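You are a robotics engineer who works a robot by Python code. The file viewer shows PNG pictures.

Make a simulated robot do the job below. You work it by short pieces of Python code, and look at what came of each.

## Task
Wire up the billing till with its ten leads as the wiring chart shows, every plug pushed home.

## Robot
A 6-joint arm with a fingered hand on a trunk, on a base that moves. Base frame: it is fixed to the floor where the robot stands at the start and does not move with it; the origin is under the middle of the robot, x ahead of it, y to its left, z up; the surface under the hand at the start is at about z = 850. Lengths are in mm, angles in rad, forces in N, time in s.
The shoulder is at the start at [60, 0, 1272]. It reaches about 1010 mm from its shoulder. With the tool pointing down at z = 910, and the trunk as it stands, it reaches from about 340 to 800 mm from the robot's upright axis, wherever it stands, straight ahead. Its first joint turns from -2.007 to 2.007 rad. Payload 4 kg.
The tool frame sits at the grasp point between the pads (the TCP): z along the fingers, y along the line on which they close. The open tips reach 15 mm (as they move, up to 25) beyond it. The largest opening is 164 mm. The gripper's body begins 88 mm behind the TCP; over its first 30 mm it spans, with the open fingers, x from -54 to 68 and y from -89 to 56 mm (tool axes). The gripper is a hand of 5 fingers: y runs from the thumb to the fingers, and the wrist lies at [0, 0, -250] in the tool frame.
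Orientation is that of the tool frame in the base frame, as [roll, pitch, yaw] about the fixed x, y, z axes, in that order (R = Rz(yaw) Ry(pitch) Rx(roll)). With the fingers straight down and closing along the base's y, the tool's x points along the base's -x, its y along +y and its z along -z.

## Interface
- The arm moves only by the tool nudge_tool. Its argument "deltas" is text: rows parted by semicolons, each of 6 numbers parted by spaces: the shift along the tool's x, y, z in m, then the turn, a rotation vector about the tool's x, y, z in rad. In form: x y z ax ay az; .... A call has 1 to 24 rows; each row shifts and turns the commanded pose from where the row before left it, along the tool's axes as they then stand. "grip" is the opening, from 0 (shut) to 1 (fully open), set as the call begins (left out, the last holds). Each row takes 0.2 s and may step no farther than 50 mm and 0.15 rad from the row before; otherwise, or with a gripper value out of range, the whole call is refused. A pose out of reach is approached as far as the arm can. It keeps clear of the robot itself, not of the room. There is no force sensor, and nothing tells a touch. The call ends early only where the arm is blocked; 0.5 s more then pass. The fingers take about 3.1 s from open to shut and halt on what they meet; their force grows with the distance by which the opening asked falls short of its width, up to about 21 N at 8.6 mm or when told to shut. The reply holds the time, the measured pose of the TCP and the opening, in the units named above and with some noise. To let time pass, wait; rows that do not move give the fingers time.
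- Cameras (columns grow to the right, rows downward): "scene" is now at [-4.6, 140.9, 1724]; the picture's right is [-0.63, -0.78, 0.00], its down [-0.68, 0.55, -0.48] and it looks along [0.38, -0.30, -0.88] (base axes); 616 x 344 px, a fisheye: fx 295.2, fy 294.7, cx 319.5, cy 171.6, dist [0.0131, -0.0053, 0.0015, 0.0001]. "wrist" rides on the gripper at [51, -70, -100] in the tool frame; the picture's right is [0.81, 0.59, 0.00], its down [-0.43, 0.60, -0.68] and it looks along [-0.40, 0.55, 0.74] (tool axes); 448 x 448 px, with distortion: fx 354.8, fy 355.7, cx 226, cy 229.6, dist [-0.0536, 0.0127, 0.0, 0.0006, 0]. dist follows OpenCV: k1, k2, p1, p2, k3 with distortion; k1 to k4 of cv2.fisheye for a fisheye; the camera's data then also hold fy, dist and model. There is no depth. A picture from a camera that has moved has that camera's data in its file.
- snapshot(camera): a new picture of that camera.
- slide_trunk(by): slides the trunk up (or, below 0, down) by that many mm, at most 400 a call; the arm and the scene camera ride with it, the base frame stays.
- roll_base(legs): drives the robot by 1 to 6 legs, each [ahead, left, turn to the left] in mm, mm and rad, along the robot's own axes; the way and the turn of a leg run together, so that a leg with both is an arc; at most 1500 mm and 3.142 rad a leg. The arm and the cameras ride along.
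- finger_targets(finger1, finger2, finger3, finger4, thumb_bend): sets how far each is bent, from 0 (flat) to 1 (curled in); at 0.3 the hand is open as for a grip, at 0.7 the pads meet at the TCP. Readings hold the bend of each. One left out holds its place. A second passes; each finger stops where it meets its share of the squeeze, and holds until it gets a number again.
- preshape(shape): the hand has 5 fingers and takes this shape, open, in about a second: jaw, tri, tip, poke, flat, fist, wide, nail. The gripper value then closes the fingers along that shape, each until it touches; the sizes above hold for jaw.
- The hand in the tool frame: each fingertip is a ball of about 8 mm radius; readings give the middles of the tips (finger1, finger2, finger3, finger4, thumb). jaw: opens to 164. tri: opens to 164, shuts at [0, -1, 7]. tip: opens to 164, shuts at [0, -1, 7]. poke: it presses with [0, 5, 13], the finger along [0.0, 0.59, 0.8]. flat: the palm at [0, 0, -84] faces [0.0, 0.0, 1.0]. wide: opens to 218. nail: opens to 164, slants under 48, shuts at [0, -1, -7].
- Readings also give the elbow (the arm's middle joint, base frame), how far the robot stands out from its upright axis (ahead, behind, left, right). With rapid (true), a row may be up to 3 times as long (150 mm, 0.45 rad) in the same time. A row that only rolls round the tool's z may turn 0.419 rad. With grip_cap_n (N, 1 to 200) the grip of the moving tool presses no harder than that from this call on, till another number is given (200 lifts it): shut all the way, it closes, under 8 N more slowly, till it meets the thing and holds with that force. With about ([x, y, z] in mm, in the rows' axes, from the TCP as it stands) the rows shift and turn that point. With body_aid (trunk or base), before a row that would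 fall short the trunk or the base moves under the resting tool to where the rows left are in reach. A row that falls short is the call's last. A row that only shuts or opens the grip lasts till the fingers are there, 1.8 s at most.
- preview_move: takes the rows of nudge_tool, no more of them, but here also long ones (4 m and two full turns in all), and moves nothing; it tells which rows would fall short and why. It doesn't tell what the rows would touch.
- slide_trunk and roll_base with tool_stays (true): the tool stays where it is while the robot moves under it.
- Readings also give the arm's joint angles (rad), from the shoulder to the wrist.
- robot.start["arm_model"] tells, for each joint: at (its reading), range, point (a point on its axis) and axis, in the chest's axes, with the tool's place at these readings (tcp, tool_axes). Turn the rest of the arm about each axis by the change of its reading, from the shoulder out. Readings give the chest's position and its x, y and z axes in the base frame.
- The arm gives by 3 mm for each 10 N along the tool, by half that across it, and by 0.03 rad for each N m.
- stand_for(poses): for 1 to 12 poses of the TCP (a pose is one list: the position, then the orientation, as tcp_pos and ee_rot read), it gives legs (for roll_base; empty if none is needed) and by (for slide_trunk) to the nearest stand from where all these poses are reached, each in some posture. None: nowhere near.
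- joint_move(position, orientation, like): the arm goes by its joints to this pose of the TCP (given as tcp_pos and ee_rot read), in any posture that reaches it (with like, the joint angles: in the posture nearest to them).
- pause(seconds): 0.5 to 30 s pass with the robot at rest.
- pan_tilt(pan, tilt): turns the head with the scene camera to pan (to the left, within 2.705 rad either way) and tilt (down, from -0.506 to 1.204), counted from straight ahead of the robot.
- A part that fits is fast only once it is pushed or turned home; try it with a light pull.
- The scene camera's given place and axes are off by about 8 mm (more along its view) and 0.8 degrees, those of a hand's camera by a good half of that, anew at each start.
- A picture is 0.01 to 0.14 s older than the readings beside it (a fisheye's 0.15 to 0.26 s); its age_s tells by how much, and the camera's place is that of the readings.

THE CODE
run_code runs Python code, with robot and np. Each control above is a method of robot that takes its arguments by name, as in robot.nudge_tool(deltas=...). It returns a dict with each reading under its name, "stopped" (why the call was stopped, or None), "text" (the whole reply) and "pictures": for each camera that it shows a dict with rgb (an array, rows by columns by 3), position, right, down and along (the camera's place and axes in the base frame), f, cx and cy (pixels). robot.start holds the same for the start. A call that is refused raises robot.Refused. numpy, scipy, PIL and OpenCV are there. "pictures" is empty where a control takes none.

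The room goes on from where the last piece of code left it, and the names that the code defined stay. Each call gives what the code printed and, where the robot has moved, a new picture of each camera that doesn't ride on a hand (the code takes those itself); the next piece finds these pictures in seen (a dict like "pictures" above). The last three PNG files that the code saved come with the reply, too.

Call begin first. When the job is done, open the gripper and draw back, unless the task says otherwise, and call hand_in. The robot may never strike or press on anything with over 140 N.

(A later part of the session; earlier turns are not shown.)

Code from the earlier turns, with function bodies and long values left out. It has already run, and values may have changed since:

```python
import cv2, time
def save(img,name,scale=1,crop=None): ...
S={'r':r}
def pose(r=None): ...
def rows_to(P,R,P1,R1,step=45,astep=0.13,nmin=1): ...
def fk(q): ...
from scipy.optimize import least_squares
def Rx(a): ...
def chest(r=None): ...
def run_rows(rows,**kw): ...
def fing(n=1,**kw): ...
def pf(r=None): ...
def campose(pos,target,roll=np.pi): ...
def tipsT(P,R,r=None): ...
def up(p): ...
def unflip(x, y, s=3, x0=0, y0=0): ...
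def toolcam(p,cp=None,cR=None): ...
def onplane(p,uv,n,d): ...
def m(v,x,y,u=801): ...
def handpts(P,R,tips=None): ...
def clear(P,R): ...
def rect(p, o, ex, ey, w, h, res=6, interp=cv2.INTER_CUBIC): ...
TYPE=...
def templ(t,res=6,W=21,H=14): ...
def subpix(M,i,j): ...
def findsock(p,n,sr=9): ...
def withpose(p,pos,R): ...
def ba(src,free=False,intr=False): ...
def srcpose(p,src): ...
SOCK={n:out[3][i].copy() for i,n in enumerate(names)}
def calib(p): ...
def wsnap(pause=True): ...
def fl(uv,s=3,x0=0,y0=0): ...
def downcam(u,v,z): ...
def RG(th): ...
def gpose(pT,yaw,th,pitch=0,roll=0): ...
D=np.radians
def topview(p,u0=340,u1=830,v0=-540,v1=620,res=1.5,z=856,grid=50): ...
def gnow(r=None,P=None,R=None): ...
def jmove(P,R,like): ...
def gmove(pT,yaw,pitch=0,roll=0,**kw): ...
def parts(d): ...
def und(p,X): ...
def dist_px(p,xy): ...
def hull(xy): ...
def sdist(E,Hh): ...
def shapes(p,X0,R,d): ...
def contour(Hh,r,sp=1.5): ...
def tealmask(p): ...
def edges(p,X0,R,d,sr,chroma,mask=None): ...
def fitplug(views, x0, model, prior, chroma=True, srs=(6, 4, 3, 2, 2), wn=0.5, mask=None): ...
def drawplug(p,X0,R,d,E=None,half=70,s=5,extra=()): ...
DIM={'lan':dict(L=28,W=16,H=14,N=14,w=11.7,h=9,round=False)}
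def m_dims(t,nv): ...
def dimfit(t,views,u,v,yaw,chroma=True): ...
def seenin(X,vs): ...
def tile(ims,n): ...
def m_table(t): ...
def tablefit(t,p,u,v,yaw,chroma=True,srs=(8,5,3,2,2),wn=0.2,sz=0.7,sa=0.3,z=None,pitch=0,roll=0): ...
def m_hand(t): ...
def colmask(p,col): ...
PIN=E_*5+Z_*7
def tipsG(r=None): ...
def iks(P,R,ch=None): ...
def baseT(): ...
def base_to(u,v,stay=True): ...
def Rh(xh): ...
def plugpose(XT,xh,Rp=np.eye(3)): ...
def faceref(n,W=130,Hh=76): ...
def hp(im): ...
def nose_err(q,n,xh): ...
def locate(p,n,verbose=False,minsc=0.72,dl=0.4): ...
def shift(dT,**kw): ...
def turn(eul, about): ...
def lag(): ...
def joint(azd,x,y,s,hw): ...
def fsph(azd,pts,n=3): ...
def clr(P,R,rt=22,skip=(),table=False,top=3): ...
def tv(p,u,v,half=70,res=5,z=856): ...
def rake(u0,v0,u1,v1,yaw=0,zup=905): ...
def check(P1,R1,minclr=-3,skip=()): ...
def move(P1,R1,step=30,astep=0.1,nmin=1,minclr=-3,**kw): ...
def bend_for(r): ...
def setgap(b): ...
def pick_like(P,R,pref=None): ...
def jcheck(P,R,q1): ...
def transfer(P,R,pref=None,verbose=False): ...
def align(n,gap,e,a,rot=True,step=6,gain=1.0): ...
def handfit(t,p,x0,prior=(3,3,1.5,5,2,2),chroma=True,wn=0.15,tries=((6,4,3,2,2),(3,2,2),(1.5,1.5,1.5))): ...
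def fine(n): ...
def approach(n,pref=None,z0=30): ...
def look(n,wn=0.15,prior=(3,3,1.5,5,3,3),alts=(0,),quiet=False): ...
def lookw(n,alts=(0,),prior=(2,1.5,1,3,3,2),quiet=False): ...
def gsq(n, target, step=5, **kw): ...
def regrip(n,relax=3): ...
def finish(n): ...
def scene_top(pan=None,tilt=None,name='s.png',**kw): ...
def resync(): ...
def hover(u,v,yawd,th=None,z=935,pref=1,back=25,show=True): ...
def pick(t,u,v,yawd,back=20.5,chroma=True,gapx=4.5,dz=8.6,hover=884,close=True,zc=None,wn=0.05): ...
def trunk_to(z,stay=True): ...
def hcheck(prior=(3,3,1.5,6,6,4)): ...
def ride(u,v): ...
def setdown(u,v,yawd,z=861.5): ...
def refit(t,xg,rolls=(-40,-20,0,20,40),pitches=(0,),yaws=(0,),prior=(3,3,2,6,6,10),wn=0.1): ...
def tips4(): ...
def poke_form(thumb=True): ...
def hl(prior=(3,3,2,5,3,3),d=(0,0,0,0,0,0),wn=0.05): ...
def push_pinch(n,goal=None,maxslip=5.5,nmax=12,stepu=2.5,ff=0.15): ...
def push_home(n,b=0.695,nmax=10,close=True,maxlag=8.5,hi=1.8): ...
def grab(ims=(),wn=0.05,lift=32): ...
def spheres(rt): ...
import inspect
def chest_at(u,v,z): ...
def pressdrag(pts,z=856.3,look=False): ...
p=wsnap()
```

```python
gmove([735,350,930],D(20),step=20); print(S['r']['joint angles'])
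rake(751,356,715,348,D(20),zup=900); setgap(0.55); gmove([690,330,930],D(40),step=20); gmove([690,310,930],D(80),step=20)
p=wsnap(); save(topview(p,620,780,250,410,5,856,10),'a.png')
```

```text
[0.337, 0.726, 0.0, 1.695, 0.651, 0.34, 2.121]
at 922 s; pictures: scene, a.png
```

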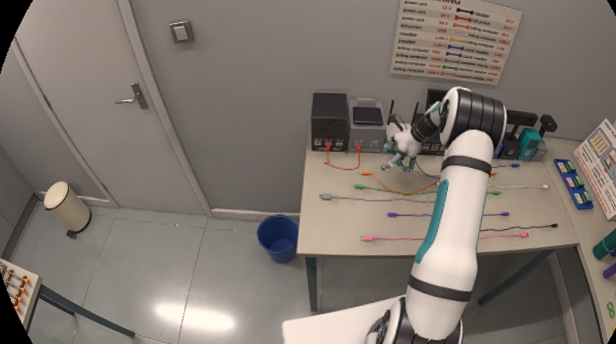

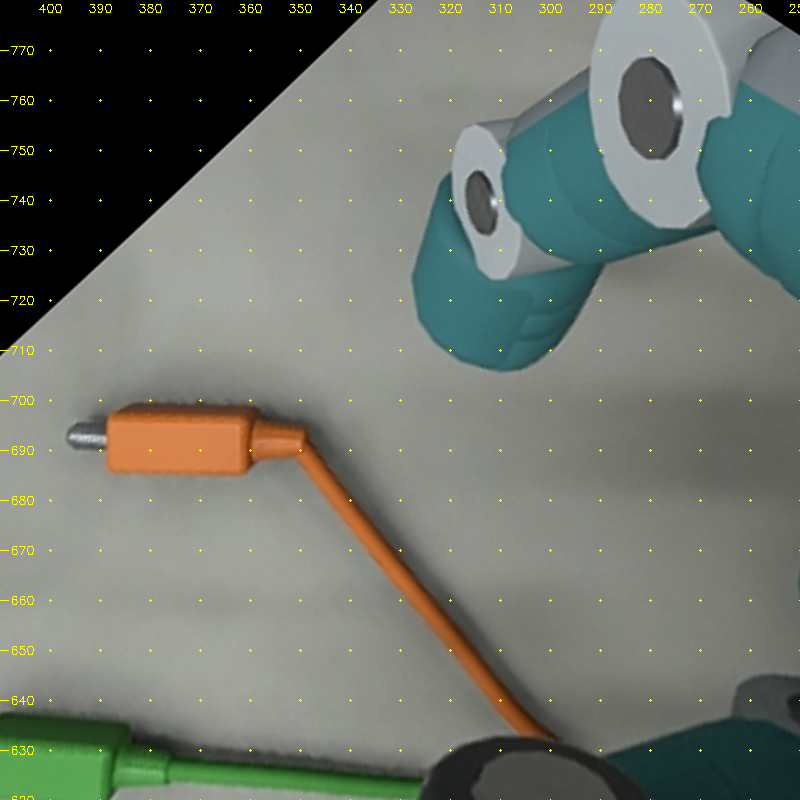

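```python
S['th']=D(32); gmove([690,345,915],D(90),step=15,astep=0.06)
pick('bar',692.5,387.5,90,back=21,dz=7.8,gapx=3,close=False)
```

```text
table [692.1 386.6 855.8  88.8  -0.    0.1] (134, 0.152)
low [ 19.7   0.3 -16.6   0.2   0.    0. ] (114, 0.151, 68)
down 858.0 [21.4  0.2 -3.4 -0.5  0.   0. ] (155, 0.149, 101) [[0.8, -18.1, 0.8], [1.4, 16.9, 0.3]]
at 929 s; pictures: scene, b.png
```

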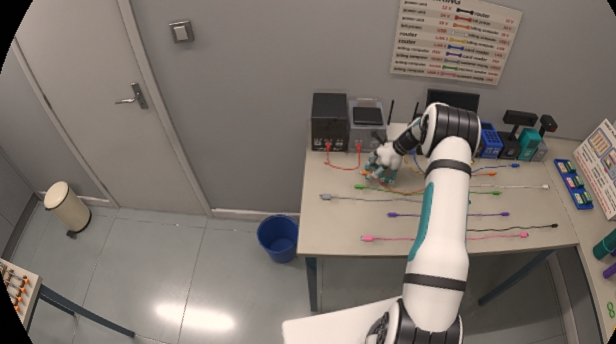

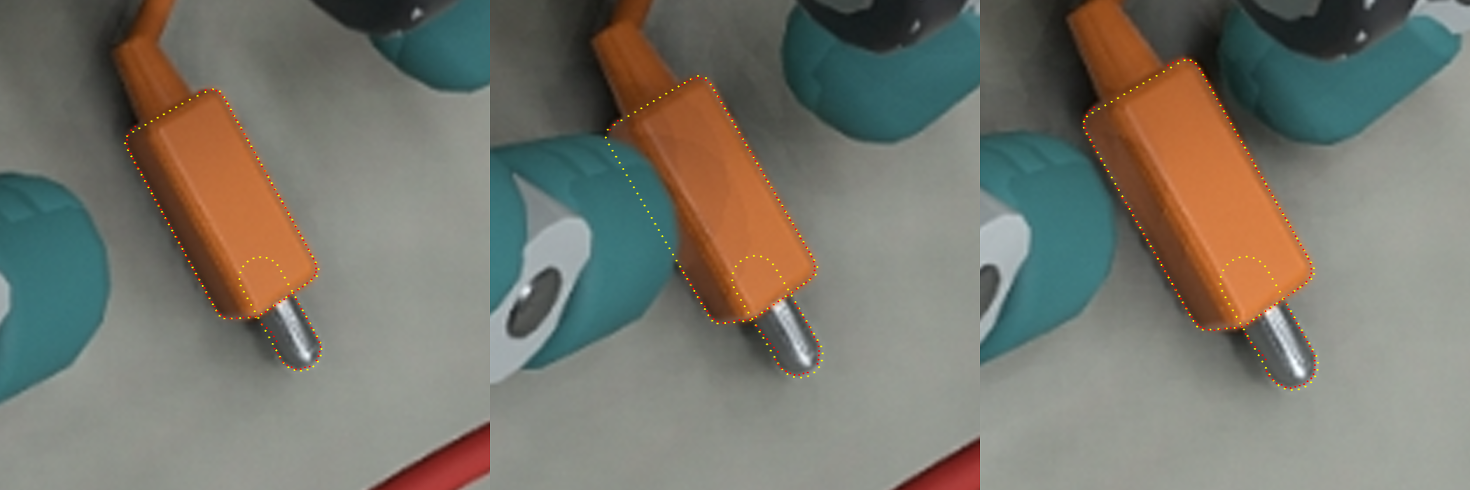

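```python
grab(lift=45); print(gnow())
```

```text
hand [18.8 -1.4 -1.8 -1.2  1.7  0.2] (0.124, 64) [[-2.9, -11.3, 0.8], [-2.3, 12.1, 1.0]] tips over centre 2.1 gap 23.4 z 858.2
hand [16.6 -1.3 -2.7 -1.7  3.4  0.5] (0.126, 58) [[-4.8, -11.5, 2.3], [-4.2, 12.4, 1.0]] tips over centre 3.1 gap 23.9 z 908.9
(array([691.842, 363.962, 909.338]), array([89.198, -0.177, -0.057]))
at 936 s; pictures: scene, b.png
```

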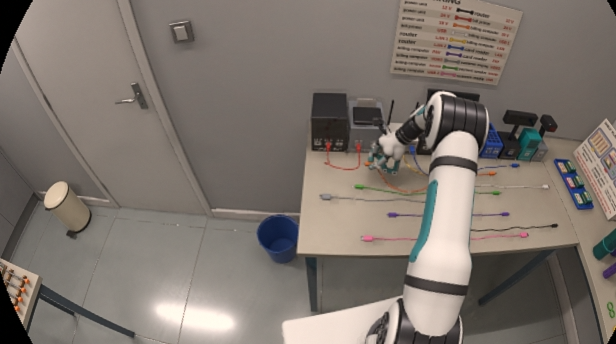

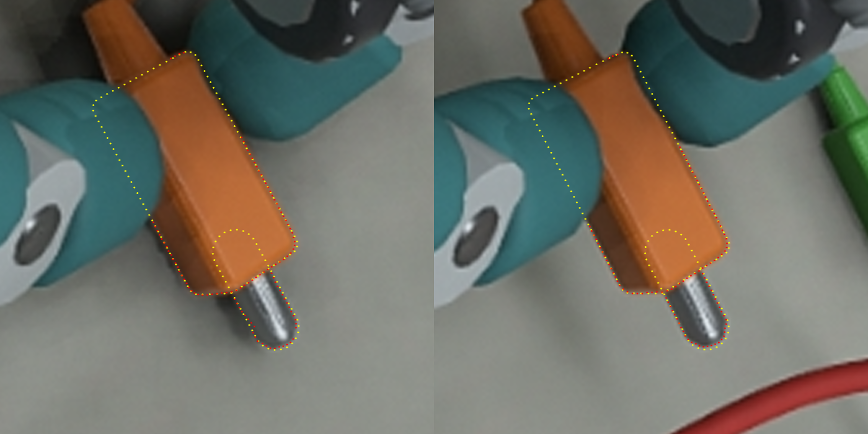

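```python
xh=S['xh']*[1,1,1,1,1,0]
print(S['r']['joint angles'],S['r']['chest position'])
for bv in (342,280,220,660):
  for z in (1050,1100,1150,1200):
    ch=chest_at(2,bv,z); o=[]
    for P,R in (plugpose(SOCK['P19']+[-70,0,30],xh),plugpose(SOCK['P19']+[-4,0,0],xh),gpose(SOCK['P19']+[-37,0,0],0,S['th'])):
        o.append([s.round(2)[4:].tolist() for s in iks(P,R,ch) if s[4]+s[6]>0][:1])
    print(bv,z,o)
```

```text
[0.457, 0.97, 0.0, 1.325, 0.644, 1.063, 0.99] [87.0, 329.4, 1196.3]
342 1050 [[[2.74, -0.3, 0.54]], [[2.82, -0.32, 0.44]], [[2.85, -0.39, 0.44]]]
342 1100 [[[2.55, -0.2, 0.74]], [[2.7, -0.24, 0.57]], [[2.77, -0.3, 0.53]]]
342 1150 [[[2.13, -0.13, 1.16]], [[2.49, -0.16, 0.78]], [[2.64, -0.23, 0.67]]]
342 1200 [[[1.41, -0.12, 1.89]], [[2.09, -0.11, 1.19]], [[2.42, -0.16, 0.89]]]
280 1050 [[[2.61, -0.36, 0.76]], [[2.7, -0.37, 0.64]], [[2.76, -0.44, 0.62]]]
280 1100 [[[2.43, -0.27, 0.95]], [[2.57, -0.3, 0.77]], [[2.67, -0.36, 0.71]]]
280 1150 [[[2.13, -0.21, 1.25]], [[2.39, -0.23, 0.96]], [[2.54, -0.29, 0.84]]]
280 1200 [[[1.72, -0.18, 1.68]], [[2.13, -0.19, 1.22]], [[2.37, -0.23, 1.02]]]
220 1050 [[[2.54, -0.43, 0.9]], [[2.63, -0.44, 0.77]], [[2.7, -0.51, 0.74]]]
220 1100 [[[2.39, -0.35, 1.06]], [[2.53, -0.37, 0.88]], [[2.62, -0.43, 0.83]]]
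220 1150 [[[2.19, -0.29, 1.28]], [[2.39, -0.31, 1.03]], [[2.52, -0.36, 0.94]]]
220 1200 [[[1.92, -0.25, 1.56]], [[2.21, -0.26, 1.21]], [[2.39, -0.31, 1.08]]]
660 1050 [[[0.62, 0.41, 2.21]], [[0.54, 0.43, 2.33]], [[0.41, 0.46, 2.48]]]
660 1100 [[[0.79, 0.34, 2.04]], [[0.66, 0.35, 2.2]], [[0.5, 0.38, 2.38]]]
660 1150 [[[1.02, 0.28, 1.79]], [[0.82, 0.3, 2.04]], [[0.62, 0.32, 2.26]]]
660 1200 [[[1.32, 0.24, 1.49]], [[1.02, 0.25, 1.83]], [[0.77, 0.26, 2.09]]]
at 936 s; pictures: none, as the robot has not moved
```

```python
gmove([692,375,920],D(85),step=12); gmove([700,455,922],D(45),step=12,astep=0.06); hcheck()
base_to(2,260); resync(); gmove([708,465,922],D(20),step=12,astep=0.05); print(S['r']['joint angles'],S['r']['chest position'])
xh=S['xh']*[1,1,1,1,1,0]; P,R=plugpose(SOCK['P19']+[-70,0,30],xh); q1=pick_like(P,R,-1); print(q1, jcheck(P,R,q1))
p=wsnap(); save(up(p),'a.png',1.5)
```

```text
hand [16.5 -1.2 -3.  -0.9  5.2  0.4] (103, 0.113, 61) [[-4.8, -11.5, 2.3], [-4.2, 12.4, 1.0]]
base (array([  3.724, 258.25 ]), 0.003) [0.098, 0.733, 0.0, 1.737, 1.009, 0.375, 1.607]
[-0.017, 0.712, 0.0, 1.784, 0.461, 0.093, 2.618] [67.6, 252.3, 1196.6]
[-0.126  0.726  0.     1.794  1.585 -0.216  1.849] ((42.0, 'f4', 'P24c'), 923, array([[709., 466., 923.,  20.],
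       [715., 476., 928.,  17.],
       [721., 482., 932.,  15.],
       [724., 483., 934.,  11.],
       [724., 482., 934.,   8.],
       [720., 479., 931.,   4.],
       [713., 474., 926.,   1.]]))
at 947 s; pictures: scene, a.png
```

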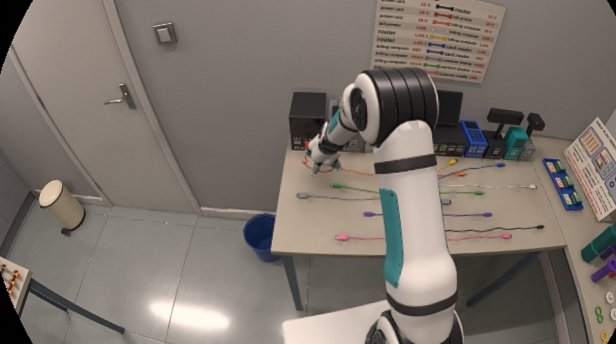

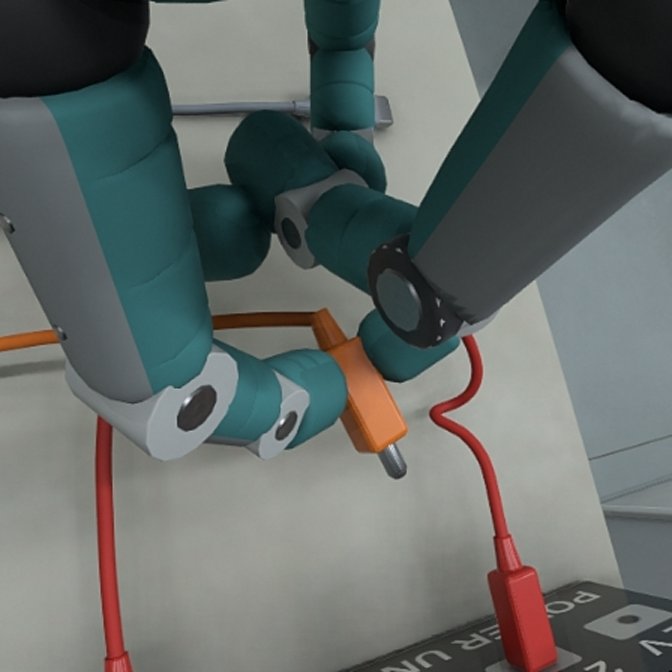

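```python
transfer(P,R,-1); trunk_to(1110); resync(); print(S['r']['joint angles']); approach('P19',-1); print(S['r']['joint angles'])
```

```text
to [-0.13  0.73  0.    1.79  1.58 -0.22  1.85] (42.0, 'f4', 'P24c') 923 
Traceback (most recent call last):
  File "code139", line 1, in <module>
    transfer(P,R,-1); trunk_to(1110); resync(); print(S['r']['joint angles']); approach('P19',-1); print(S['r']['joint angles'])
    ~~~~~~~~^^^^^^^^
  File "code67", line 16, in transfer
    r=jmove(P,R,q1); assert not r['stopped'];
  File "code30", line 9, in jmove
    r=upd(robot.joint_move(position=[float(x) for x in P],orientation=[float(x) for x in Rot.from_matrix(R).as_euler('xyz')],like=[float(x) for x in q]))
          ~~~~~~~~~~~~~~~~^^^^^^^^^^^^^^^^^^^^^^^^^^^^^^^^^^^^^^^^^^^^^^^^^^^^^^^^^^^^^^^^^^^^^^^^^^^^^^^^^^^^^^^^^^^^^^^^^^^^^^^^^^^^^^^^^^^^^^^^^^^^^^
Refused: it found no way there; nothing moved
at 947 s; pictures: scene
```

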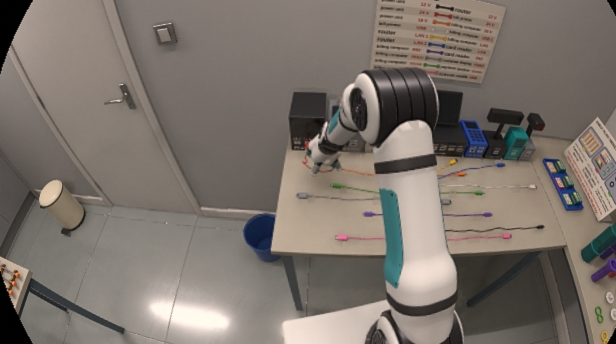

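```python
gmove([680,462,945],D(20),step=12); print(S['r']['joint angles'])
P,R=plugpose(SOCK['P19']+[-105,0,50],xh); q1=pick_like(P,R,-1); print(q1, jcheck(P,R,q1))
try: transfer(P,R,-1)
except robot.Refused as ex: print(ex)
print(S['r']['joint angles'])
```

```text
[-0.026, 0.614, 0.0, 1.887, 0.405, 0.093, 2.681]
[-0.152  0.623  0.     1.918  1.513 -0.231  1.944] ((80.0, 'f4', 'P24c'), 945, array([[681., 463., 945.,  20.],
       [686., 474., 950.,  17.],
       [690., 481., 953.,  15.],
       [692., 484., 955.,  12.],
       [691., 483., 954.,   8.],
       [686., 479., 951.,   5.],
       [678., 474., 946.,   1.]]))
to [-0.15  0.62  0.    1.92  1.51 -0.23  1.94] (80.0, 'f4', 'P24c') 945 
it found no way there; nothing moved
[-0.026, 0.614, 0.0, 1.887, 0.405, 0.093, 2.681]
at 949 s; pictures: scene
```

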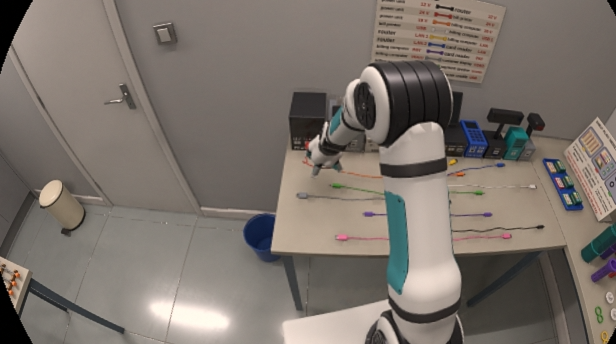

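```python
def wristpose(q4,q5,q6,pin,q):
    # pose with these wrist angles and the pinch at base-frame point pin
    cp,cR=chest(); q=np.array(q,float); q[4:]=q4,q5,q6
    def f(x):
        qq=q.copy(); qq[[0,1,3]]=x; T=fk(qq); return cp+cR@(T[:3,3]+T[:3,:3]@PIN)-pin
    q[[0,1,3]]=least_squares(f,q[[0,1,3]]).x; T=fk(q); return cp+cR@T[:3,3],cR@T[:3,:3],q
def wpath(w1,n,minclr=8,dry=False):
    q=np.array(S['r']['joint angles']); w0=q[4:].copy(); P,R=S['cmd']; pin=P+R@PIN; rows=[]; cm=(1e9,)
    for t in np.linspace(0,1,n+1)[1:]:
        P1,R1,q=wristpose(*(w0+(np.array(w1)-w0)*t),pin,q); cm=min(cm,clr(P1,R1,20,table=True,top=1)[0]); rows+=list(rows_to(P,R,P1,R1,30,0.1)); P,R=P1,R1
    print('end',q.round(2),gnow(P=P,R=R)[1].round(0),cm,len(rows))
    if dry: return
    assert cm[0]>minclr; r=run_rows(rows); S['cmd']=(P,R) if not r['stopped'] else pose(); print(r['joint angles'],r['stopped'])
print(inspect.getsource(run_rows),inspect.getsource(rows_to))
q=S['r']['joint angles']; wpath([q[4],-0.22,q[6]],8)
```

```text
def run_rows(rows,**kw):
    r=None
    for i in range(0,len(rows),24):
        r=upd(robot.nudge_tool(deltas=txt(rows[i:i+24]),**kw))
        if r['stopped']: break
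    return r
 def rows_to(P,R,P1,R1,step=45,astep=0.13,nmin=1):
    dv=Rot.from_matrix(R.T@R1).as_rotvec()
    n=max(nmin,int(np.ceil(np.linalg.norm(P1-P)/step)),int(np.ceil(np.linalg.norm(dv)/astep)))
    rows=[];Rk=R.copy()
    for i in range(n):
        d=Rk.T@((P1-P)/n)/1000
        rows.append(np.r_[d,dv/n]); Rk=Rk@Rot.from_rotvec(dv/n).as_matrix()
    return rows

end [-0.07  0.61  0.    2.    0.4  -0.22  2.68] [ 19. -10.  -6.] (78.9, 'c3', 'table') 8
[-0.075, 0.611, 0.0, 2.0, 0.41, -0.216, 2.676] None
at 951 s; pictures: scene
```

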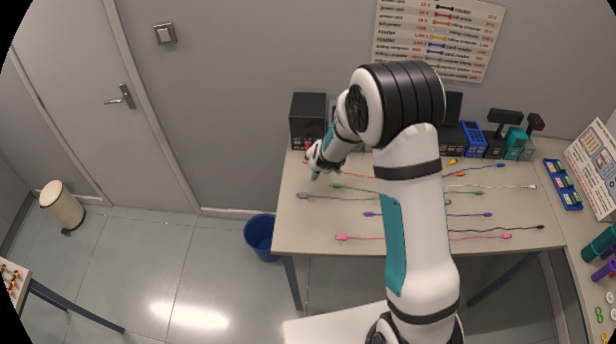

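```python
wpath([1.5,-0.23,1.94],10)
trunk_to(1110); print(S['r']['joint angles'])
try: resync()
except robot.Refused as ex: print(ex); S['cmd']=pose()
print(S['r']['joint angles'],gnow()); hcheck(); save(up(S['p']),'a.png',1.5)
```

```text
end [-0.13  0.62  0.    1.92  1.5  -0.23  1.94] [ 1. -5. -1.] (79.6, 'c3', 'table') 10
[-0.136, 0.62, 0.0, 1.922, 1.529, -0.229, 1.916] None
[-0.134, 0.449, 0.0, 1.923, 2.171, -0.278, 1.251]
[-0.134, 0.449, 0.0, 1.923, 2.168, -0.278, 1.257] (array([679.6  , 463.993, 945.917]), array([ 0.664, -4.99 , -0.518]))
hand [16.7 -1.2 -3.2 -1.2  5.2  0.4] (102, 0.104, 61) [[-4.8, -11.5, 2.3], [-4.2, 12.4, 1.0]]
at 956 s; pictures: scene, a.png
```

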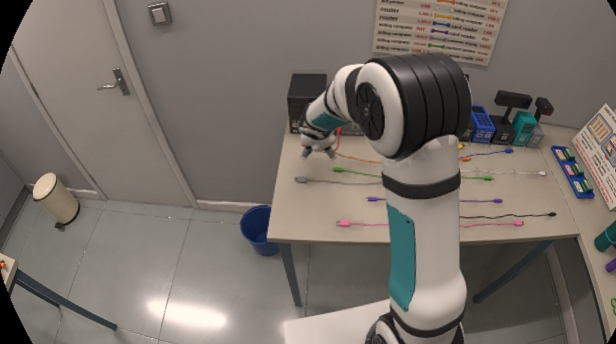

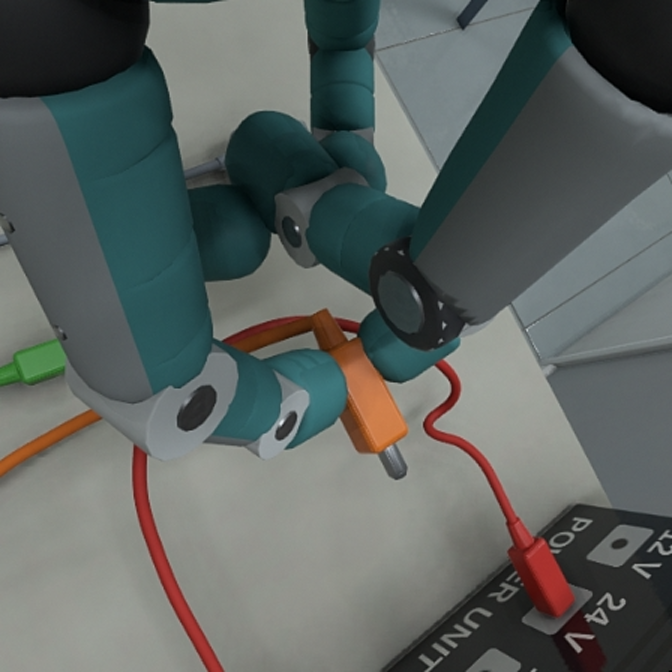

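```python
def approach2(n,z0=25,back=50):
    t=TYPE[n]; N=DIM[t]['N']; xh=S['xh'].copy()
    if DIM[t]['round']: xh[5]=0
    move(*plugpose(SOCK[n]+[-N-back,0,z0],xh),step=15,astep=0.06)
    p=wsnap(); S['xh'],im,st=handfit(t,p,S['xh'],(3,3,1.5,5,3,3),S['chroma'],wn=0.1); xh=S['xh'].copy(); print('hand',xh.round(1),st)
    if DIM[t]['round']: xh[5]=0
    move(*plugpose(SOCK[n]+[-N-20,0,0],xh),step=12,astep=0.05); fine(n); print(S['r']['joint angles'])
approach2('P19')
```

```text
hand [16.6 -1.2 -3.4 -1.2  5.5  0.6] (104, 0.113, 62)
hand [16.6 -1.1 -3.6 -1.2  5.7  0.3] (0.118, 60) loc ([1.3, 1.6, -0.5], 9, 0.13) NOSE [-19.1   0.1  -1. ] [-0.1  0.3  0.1] lag [-0.9 -0.1  0.7] tips [-4.5  0.5  1.7]
hand [16.6 -1.1 -3.7 -1.2  5.9  0.2] (0.119, 61) loc ([1.4, 1.3, -0.6], 9, 0.14) NOSE [-9.6  0.1 -0.6] [-0.1  0.4  0. ] lag [-1.3 -0.2  1. ] tips [-4.5  0.5  1.7]
hand [16.6 -1.1 -3.7 -1.3  5.9  0.4] (0.122, 61) loc ([1.3, 0.6, -0.7], 7, 0.14) NOSE [-2.7  0.6  0.1] [-0.3  0.4  0.3] lag [-1.1 -0.9  0.9] tips [-4.5  0.5  1.7]
hand [16.6 -1.1 -3.6 -1.3  6.   0.6] (0.12, 60) loc ([2.0, 0.9, 0.0], 7, 0.2) NOSE [-1.8 -0.4  0.1] [-0.2  0.5  0.4] lag [-1.3 -0.5  0.9] tips [-4.5  0.5  1.7]
[-0.091, 0.721, 0.0, 1.613, 2.288, -0.264, 1.094]
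at 964 s; pictures: scene, b.png
```

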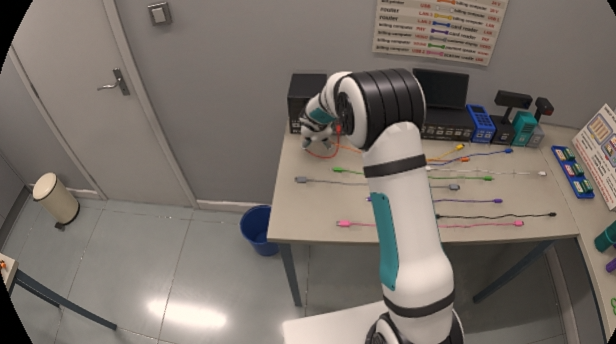

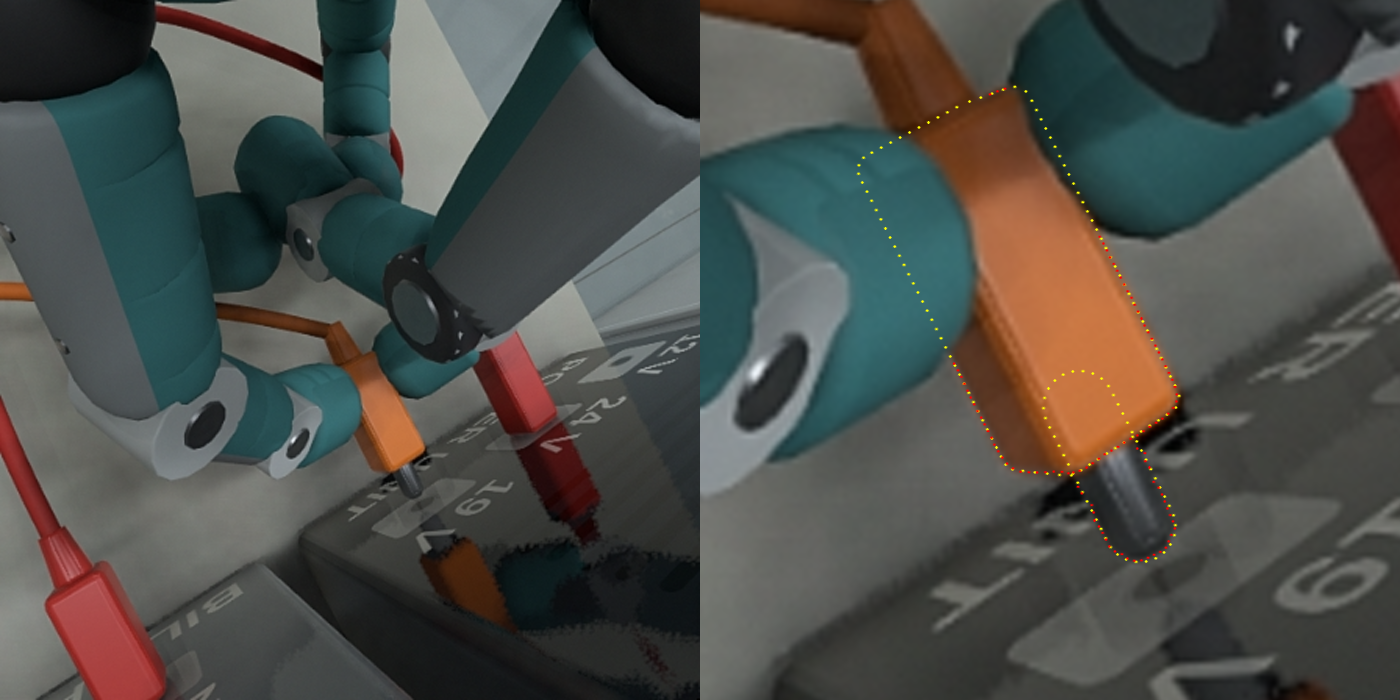

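```python
push_pinch('P19',goal=5.5,maxslip=2.5)
```

```text
hand [16.7 -1.1 -3.5 -1.3  5.6  0.4] (0.115, 62) loc ([1.0, 1.7, -0.6], 6, 0.17) NOSE [ 0.6 -0.   0.2] [-0.2  0.   0.3] lag [-1.2 -0.7  1. ] tips [-4.5  0.5  1.7]
hand [15.7 -1.4 -3.4 -2.   5.5 -0. ] (0.118, 60) loc ([2.2, 1.1, -1.2], 6, 0.15) NOSE [ 1.9 -0.   0.3] [-0.9 -0.  -0.1] lag [-0.9 -1.1  0.9] tips [-4.7  1.   0.9]
hand [14.4 -1.1 -4.1 -1.4  6.  -0.1] (0.119, 57) loc ([2.2, 1.6, 0.0], 6, 0.16) NOSE [3.3 0.  0.2] [-0.3  0.4 -0.2] lag [-1.  -1.   0.4] tips [-6.3  1.1  1.1]
hand [13.5 -1.4 -4.3 -2.1  6.2 -0.5] (0.127, 56) loc ([1.3, 1.2, -0.7], 6, 0.16) NOSE [4.1 0.  0.1] [-1.   0.6 -0.5] lag [-0.2 -1.5  0.1] tips [-6.9 -0.   1.1]
hand [12.5 -0.9 -4.  -0.8  5.5 -0.8] (0.138, 55) loc ([1.3, 0.5, -0.7], 5, 0.18) NOSE [ 4.8  0.3 -0.5] [ 0.3  0.1 -0.9] lag [ 0.6 -1.4  1.1] tips [-7.9  0.   0.5]
hand [11.9 -0.6 -3.8 -0.2  4.5 -1.1] (0.138, 53) loc ([2.6, 1.0, -0.7], 5, 0.16) NOSE [ 5.1  0.1 -0.2] [ 0.9 -0.9 -1.3] lag [ 2.1 -0.8  1.2] tips [-7.9  0.   0.5]
hand [11.1 -1.1 -4.2 -1.5  5.4 -0.6] (0.138, 53) loc ([1.5, 1.0, -1.1], 5, 0.19) NOSE [ 5.4 -0.1  0.5] [-0.3  0.  -0.8] lag [ 2.5 -1.1  0.4] tips [-8.8  0.2  0.2]
hand [10.1 -0.7 -4.4 -0.8  6.  -1. ] (0.135, 52) loc ([1.2, 1.3, -0.4], 5, 0.17) NOSE [5.9 0.1 0.1] [ 0.3  0.6 -1.2] lag [ 2.6 -0.9  0.7] tips [-9.   0.4  0. ]
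slip 2.0
at 973 s; pictures: scene, b.png
```

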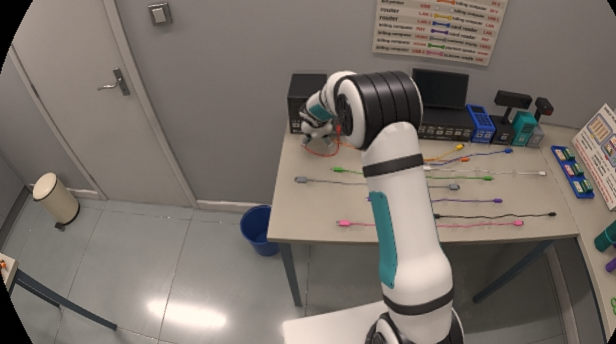

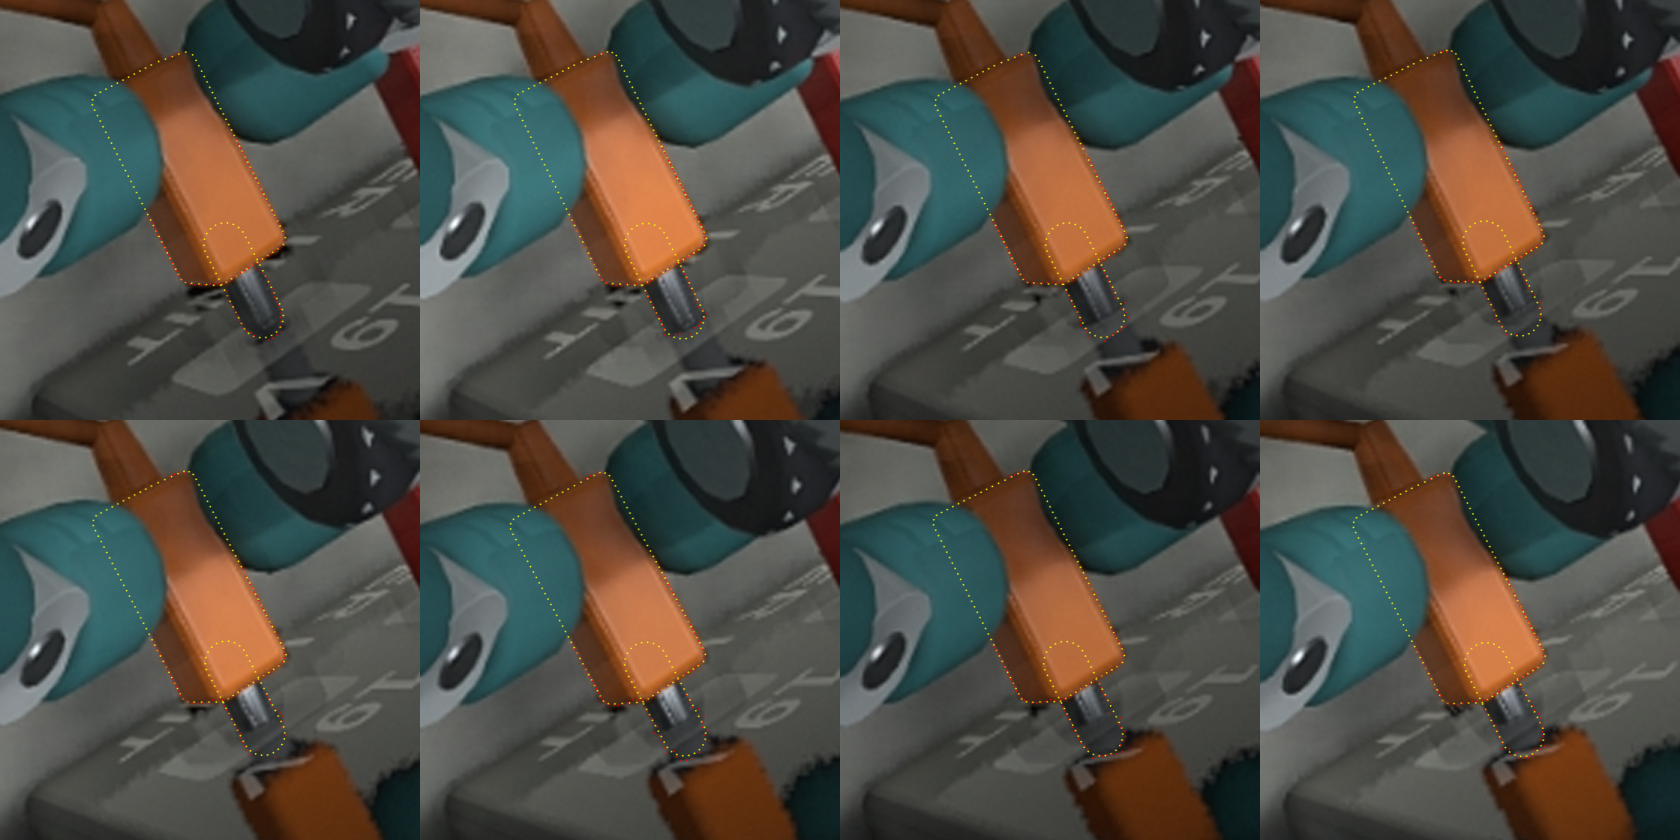

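```python
ims=regrip('P19',5); save(np.hstack([cv2.resize(up(S['p']),(700,700),interpolation=cv2.INTER_CUBIC),S['im']]),'a.png'); print(S['r']['joint angles'])
```

```text
hand [19.1 -1.1 -5.  -1.   7.1 -1. ] (0.151, 77) loc ([1.7, 0.9, 0.0], 6, 0.14) NOSE [6. 0. 0.] [ 0.   1.5 -1.1] lag [-1.5 -1.   0.8] tips [-0.   0.5 -0.1] 30.8
hand [37.   0.2  0.1 -0.7  1.1 -1.7] (0.15, 110) loc ([1.8, -0.2, -0.7], 6, 0.14) NOSE [ 6.1  0.  -0. ] [-0.4  0.9 -1.5] lag [-1.6 -0.8  0.7] tips [-0.   0.5 -0.1] 30.8
[-0.087, 0.716, 0.0, 1.585, 2.606, -0.344, 0.798]
at 978 s; pictures: scene, a.png
```

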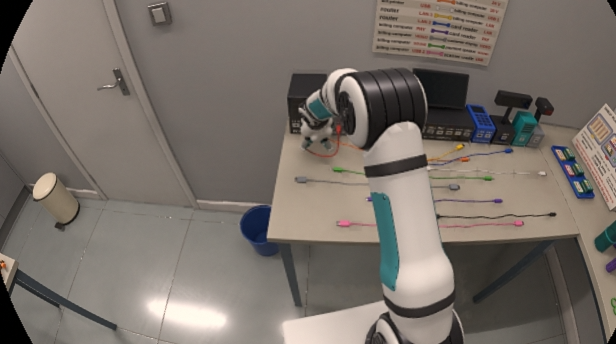

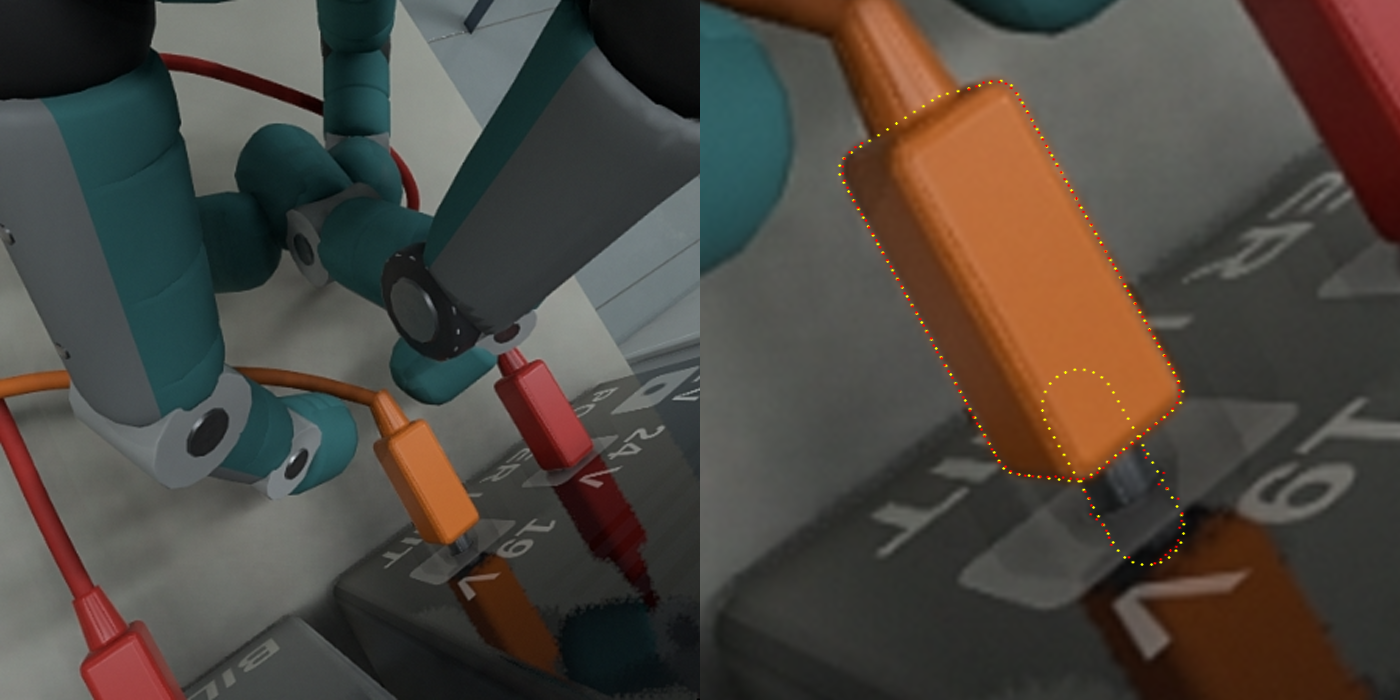

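```python
print(push_home('P19',b=0.705))
```

```text
hand [37.4  0.4  0.1 -1.2  1.1 -1.6] (0.138, 113) loc ([1.8, 1.0, -0.6], 6, 0.16) NOSE [ 5.8  0.1 -0. ] [-0.9  0.9 -1.4] lag [-0.9 -0.7  0.7] tips [-1.8  1.4 -0.6] 18.3
hand [34.1  0.9  0.5 -1.3  0.2 -1.5] (0.127, 116) loc ([1.6, 0.9, -0.7], 6, 0.16) NOSE [ 5.9  0.1 -0. ] [-1.   0.1 -1.4] lag [ 1.4 -0.5  1.3] tips [-3.5  2.2 -1.4] 16.5
hand [30.7  0.7 -0.8  4.2  1.6 -1.5] (0.132, 89) loc ([1.8, 0.2, -0.9], 6, 0.15) NOSE [ 6.5  0.3 -0.3] [ 4.4  1.6 -1.4] lag [ 1.5 -0.6  1.4] tips [-1.1 -2.  -1.2] 18.1
hand [28.1  0.2 -1.2 -1.7  0.9 -0.9] (0.11, 92) loc ([1.8, 1.3, -0.0], 6, 0.15) NOSE [ 6.5  0.1 -0.3] [-1.4  0.9 -0.8] lag [ 2.  -1.   0.7] tips [-3.6  1.7 -3.3] 19.7
hand [27.9 -0.  -0.3 -1.8  1.2 -1.6] (0.121, 92) loc ([1.8, 1.2, -0.4], 6, 0.16) NOSE [ 9.8 -0.2  0.2] [-1.5  1.3 -1.4] lag [ 1.5 -1.3  1.1] tips [-3.7  2.  -3.2] 19.0
hand [27.8  0.8 -0.5 -0.7  1.1 -1.9] (0.118, 91) loc ([1.4, 0.2, -0.6], 6, 0.16) NOSE [10.2 -0.1  0. ] [-0.4  1.2 -1.8] lag [ 3.  -0.9  0.8] tips [-3.7  2.  -3.2] 19.0
hand [25.8 -0.5  0.4  0.6  0.8 -1.9] (0.127, 91) loc ([1.2, 1.5, -0.9], 6, 0.19) NOSE [10.3 -0.   0.2] [ 0.9  0.9 -1.8] lag [ 2.8 -2.2  1.5] tips [-4.8 -0.5 -1.9] 20.1
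3
at 989 s; pictures: scene, b.png
```

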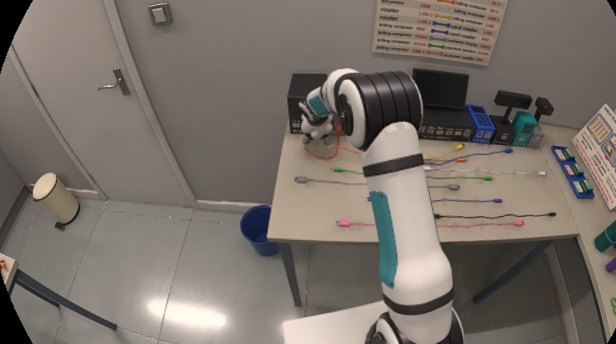

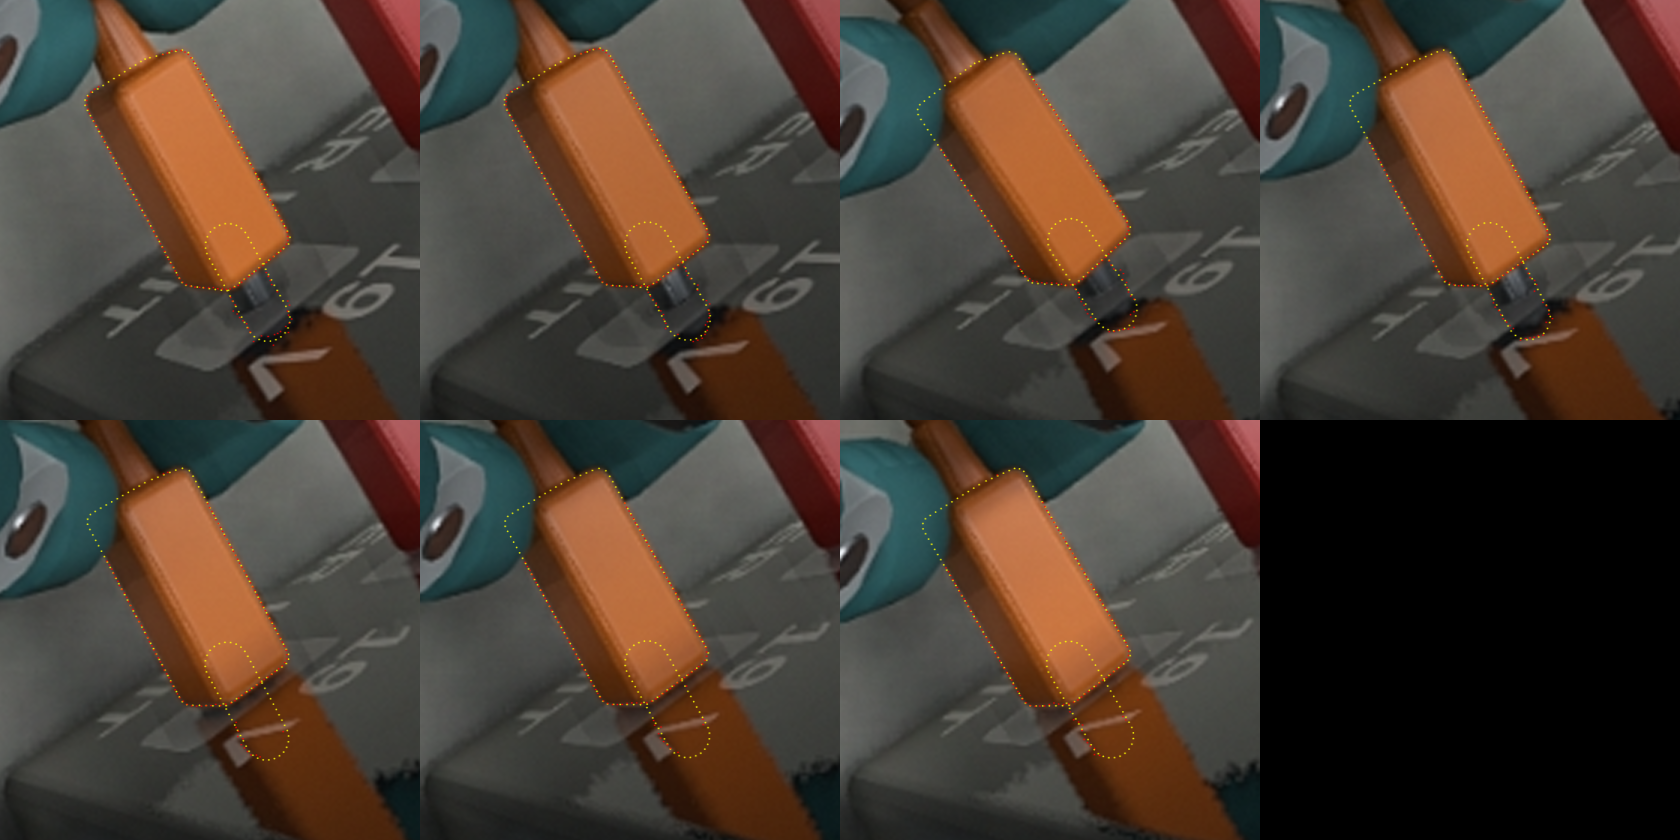

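```python
finish('P19'); trunk_to(1200); resync(); gmove([660,500,1000],0,step=30); print(S['r']['joint angles']); scene_top(); save(S['sc'],'a.png',2)
```

```text
hand [33.8  2.5 -5.   1.4  0.8 -1.8] (0.149, 107) loc ([1.8, 0.8, -1.5], 6, 0.16) NOSE [10.2  0.1  0.2] [ 1.6  0.6 -1.6] lag [-2.1  1.   1.4] tips [ 0.2 -0.3  1. ] 34.8
FINAL depth 10.2 of 10.2
[-0.206, 0.508, 0.0, 1.883, 2.344, -0.332, 1.169]
at 999 s; pictures: scene, c.png, s.png, a.png
```

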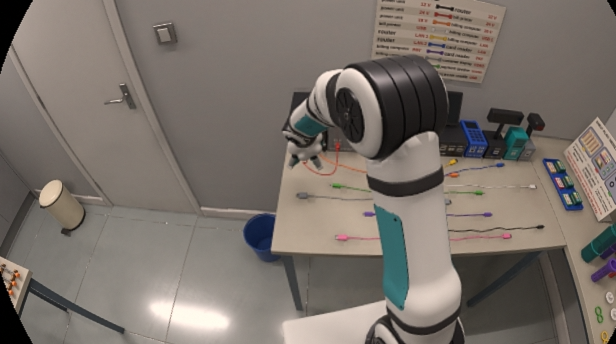

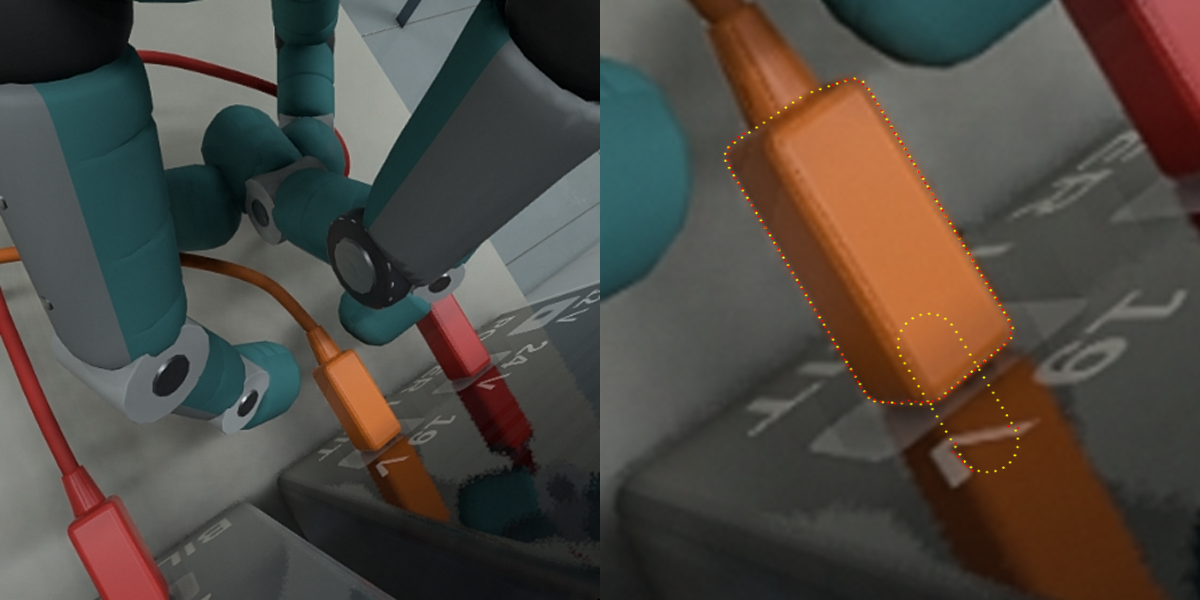

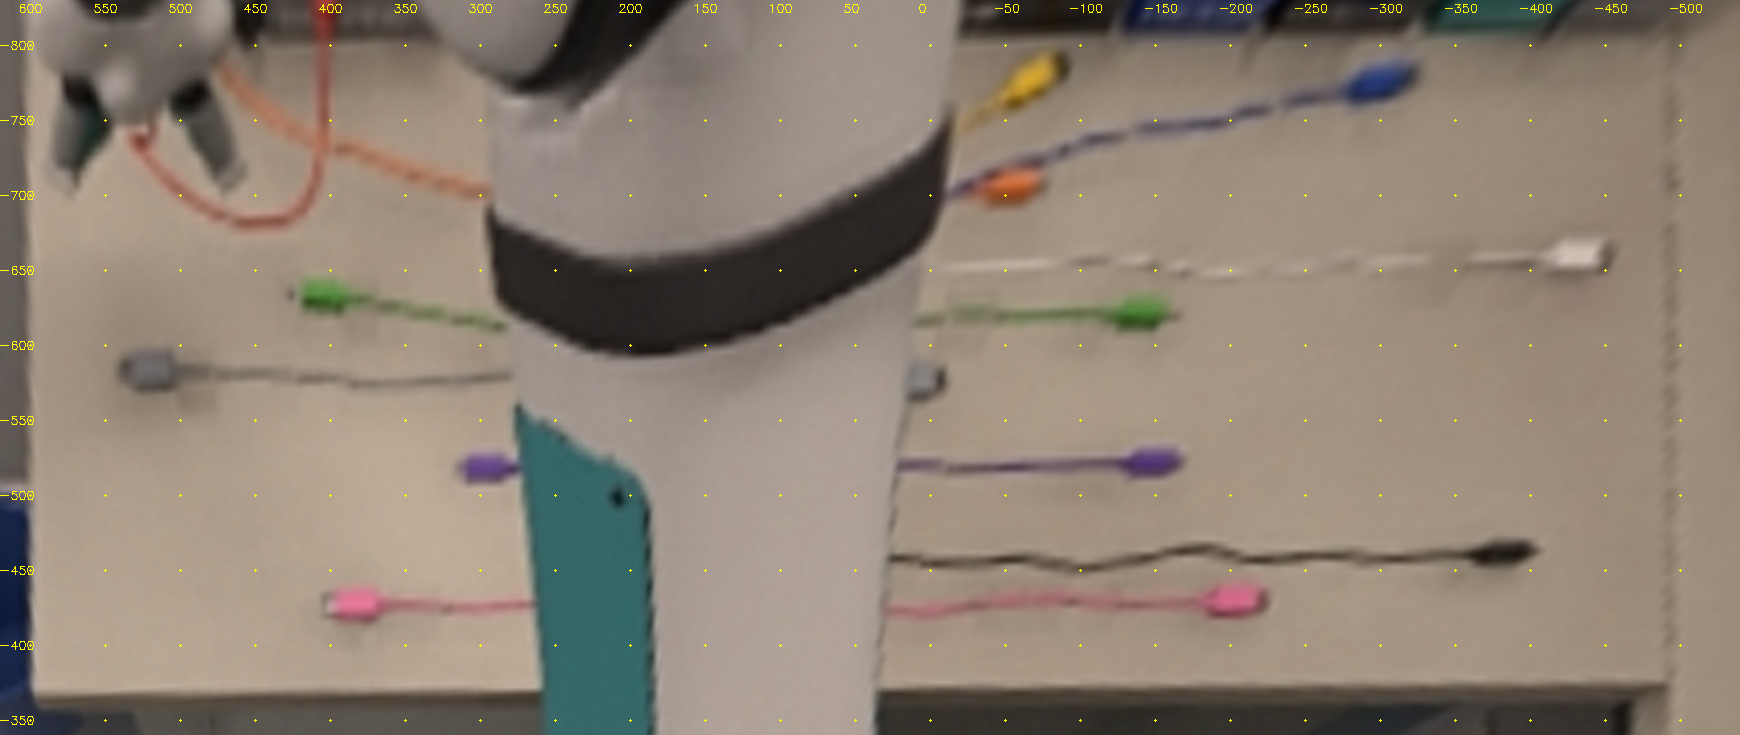

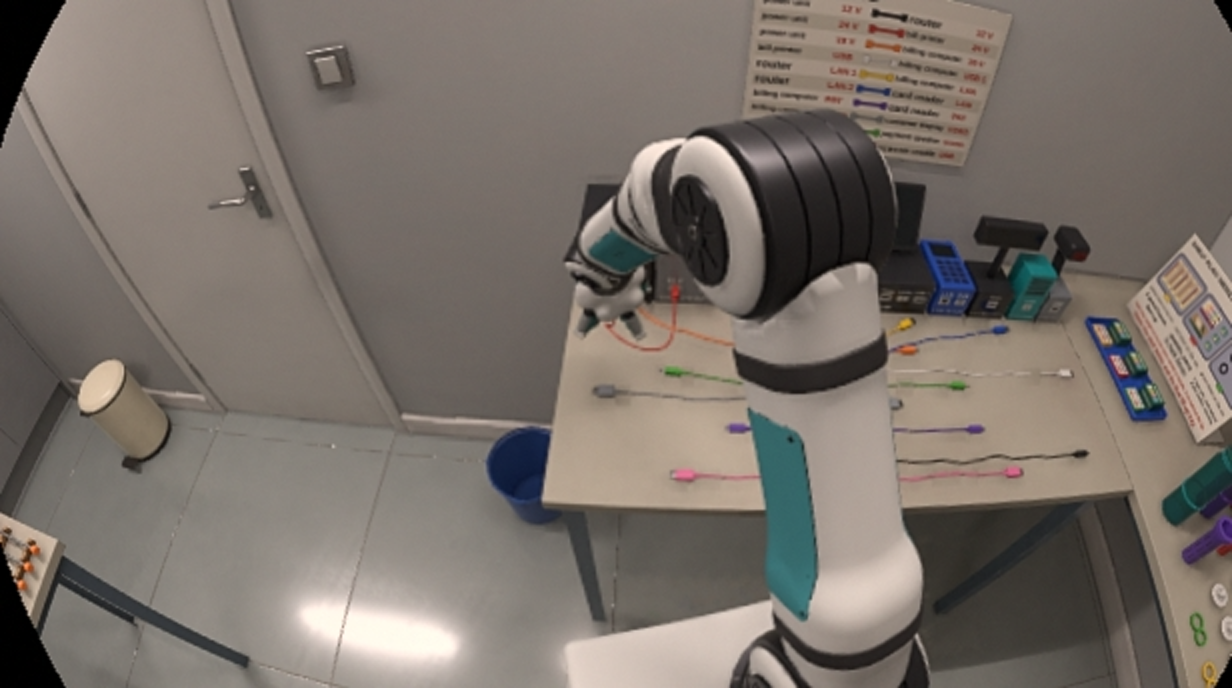

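```python
gmove([620,420,1000],0,step=30); S['th']=D(28); q=S['r']['joint angles']
wpath([0.6,-0.2,2.3],12); wpath([0.6,0.4,1.9],8)
hover(649,107,91,28,z=935,pref=1); print(S['r']['joint angles']); V=[S['p']]; save(up(S['p']),'b.png',1.5)
```

```text
end [-0.05  0.36  0.    2.23  0.6  -0.2   2.3 ] [ 27. -11. -15.] (131.3, 'c3', 'table') 12
[-0.051, 0.356, 0.0, 2.229, 0.62, -0.197, 2.276] None
end [0.1  0.41 0.   2.   0.6  0.4  1.9 ] [49.  3. -5.] (135.2, 'c3', 'table') 8
[0.101, 0.407, 0.0, 2.005, 0.604, 0.396, 1.897] None
clear at pick [(10.0, 'c2', 'table'), (10.0, 'c3', 'table')]
to [0.74 0.99 0.   1.18 0.45 1.25 0.86] (69.7, 'f1', 'RL2c') 935 
[0.744, 0.984, 0.0, 1.192, 0.45, 1.251, 0.855]
at 1010 s; pictures: scene, a.png, b.png
```

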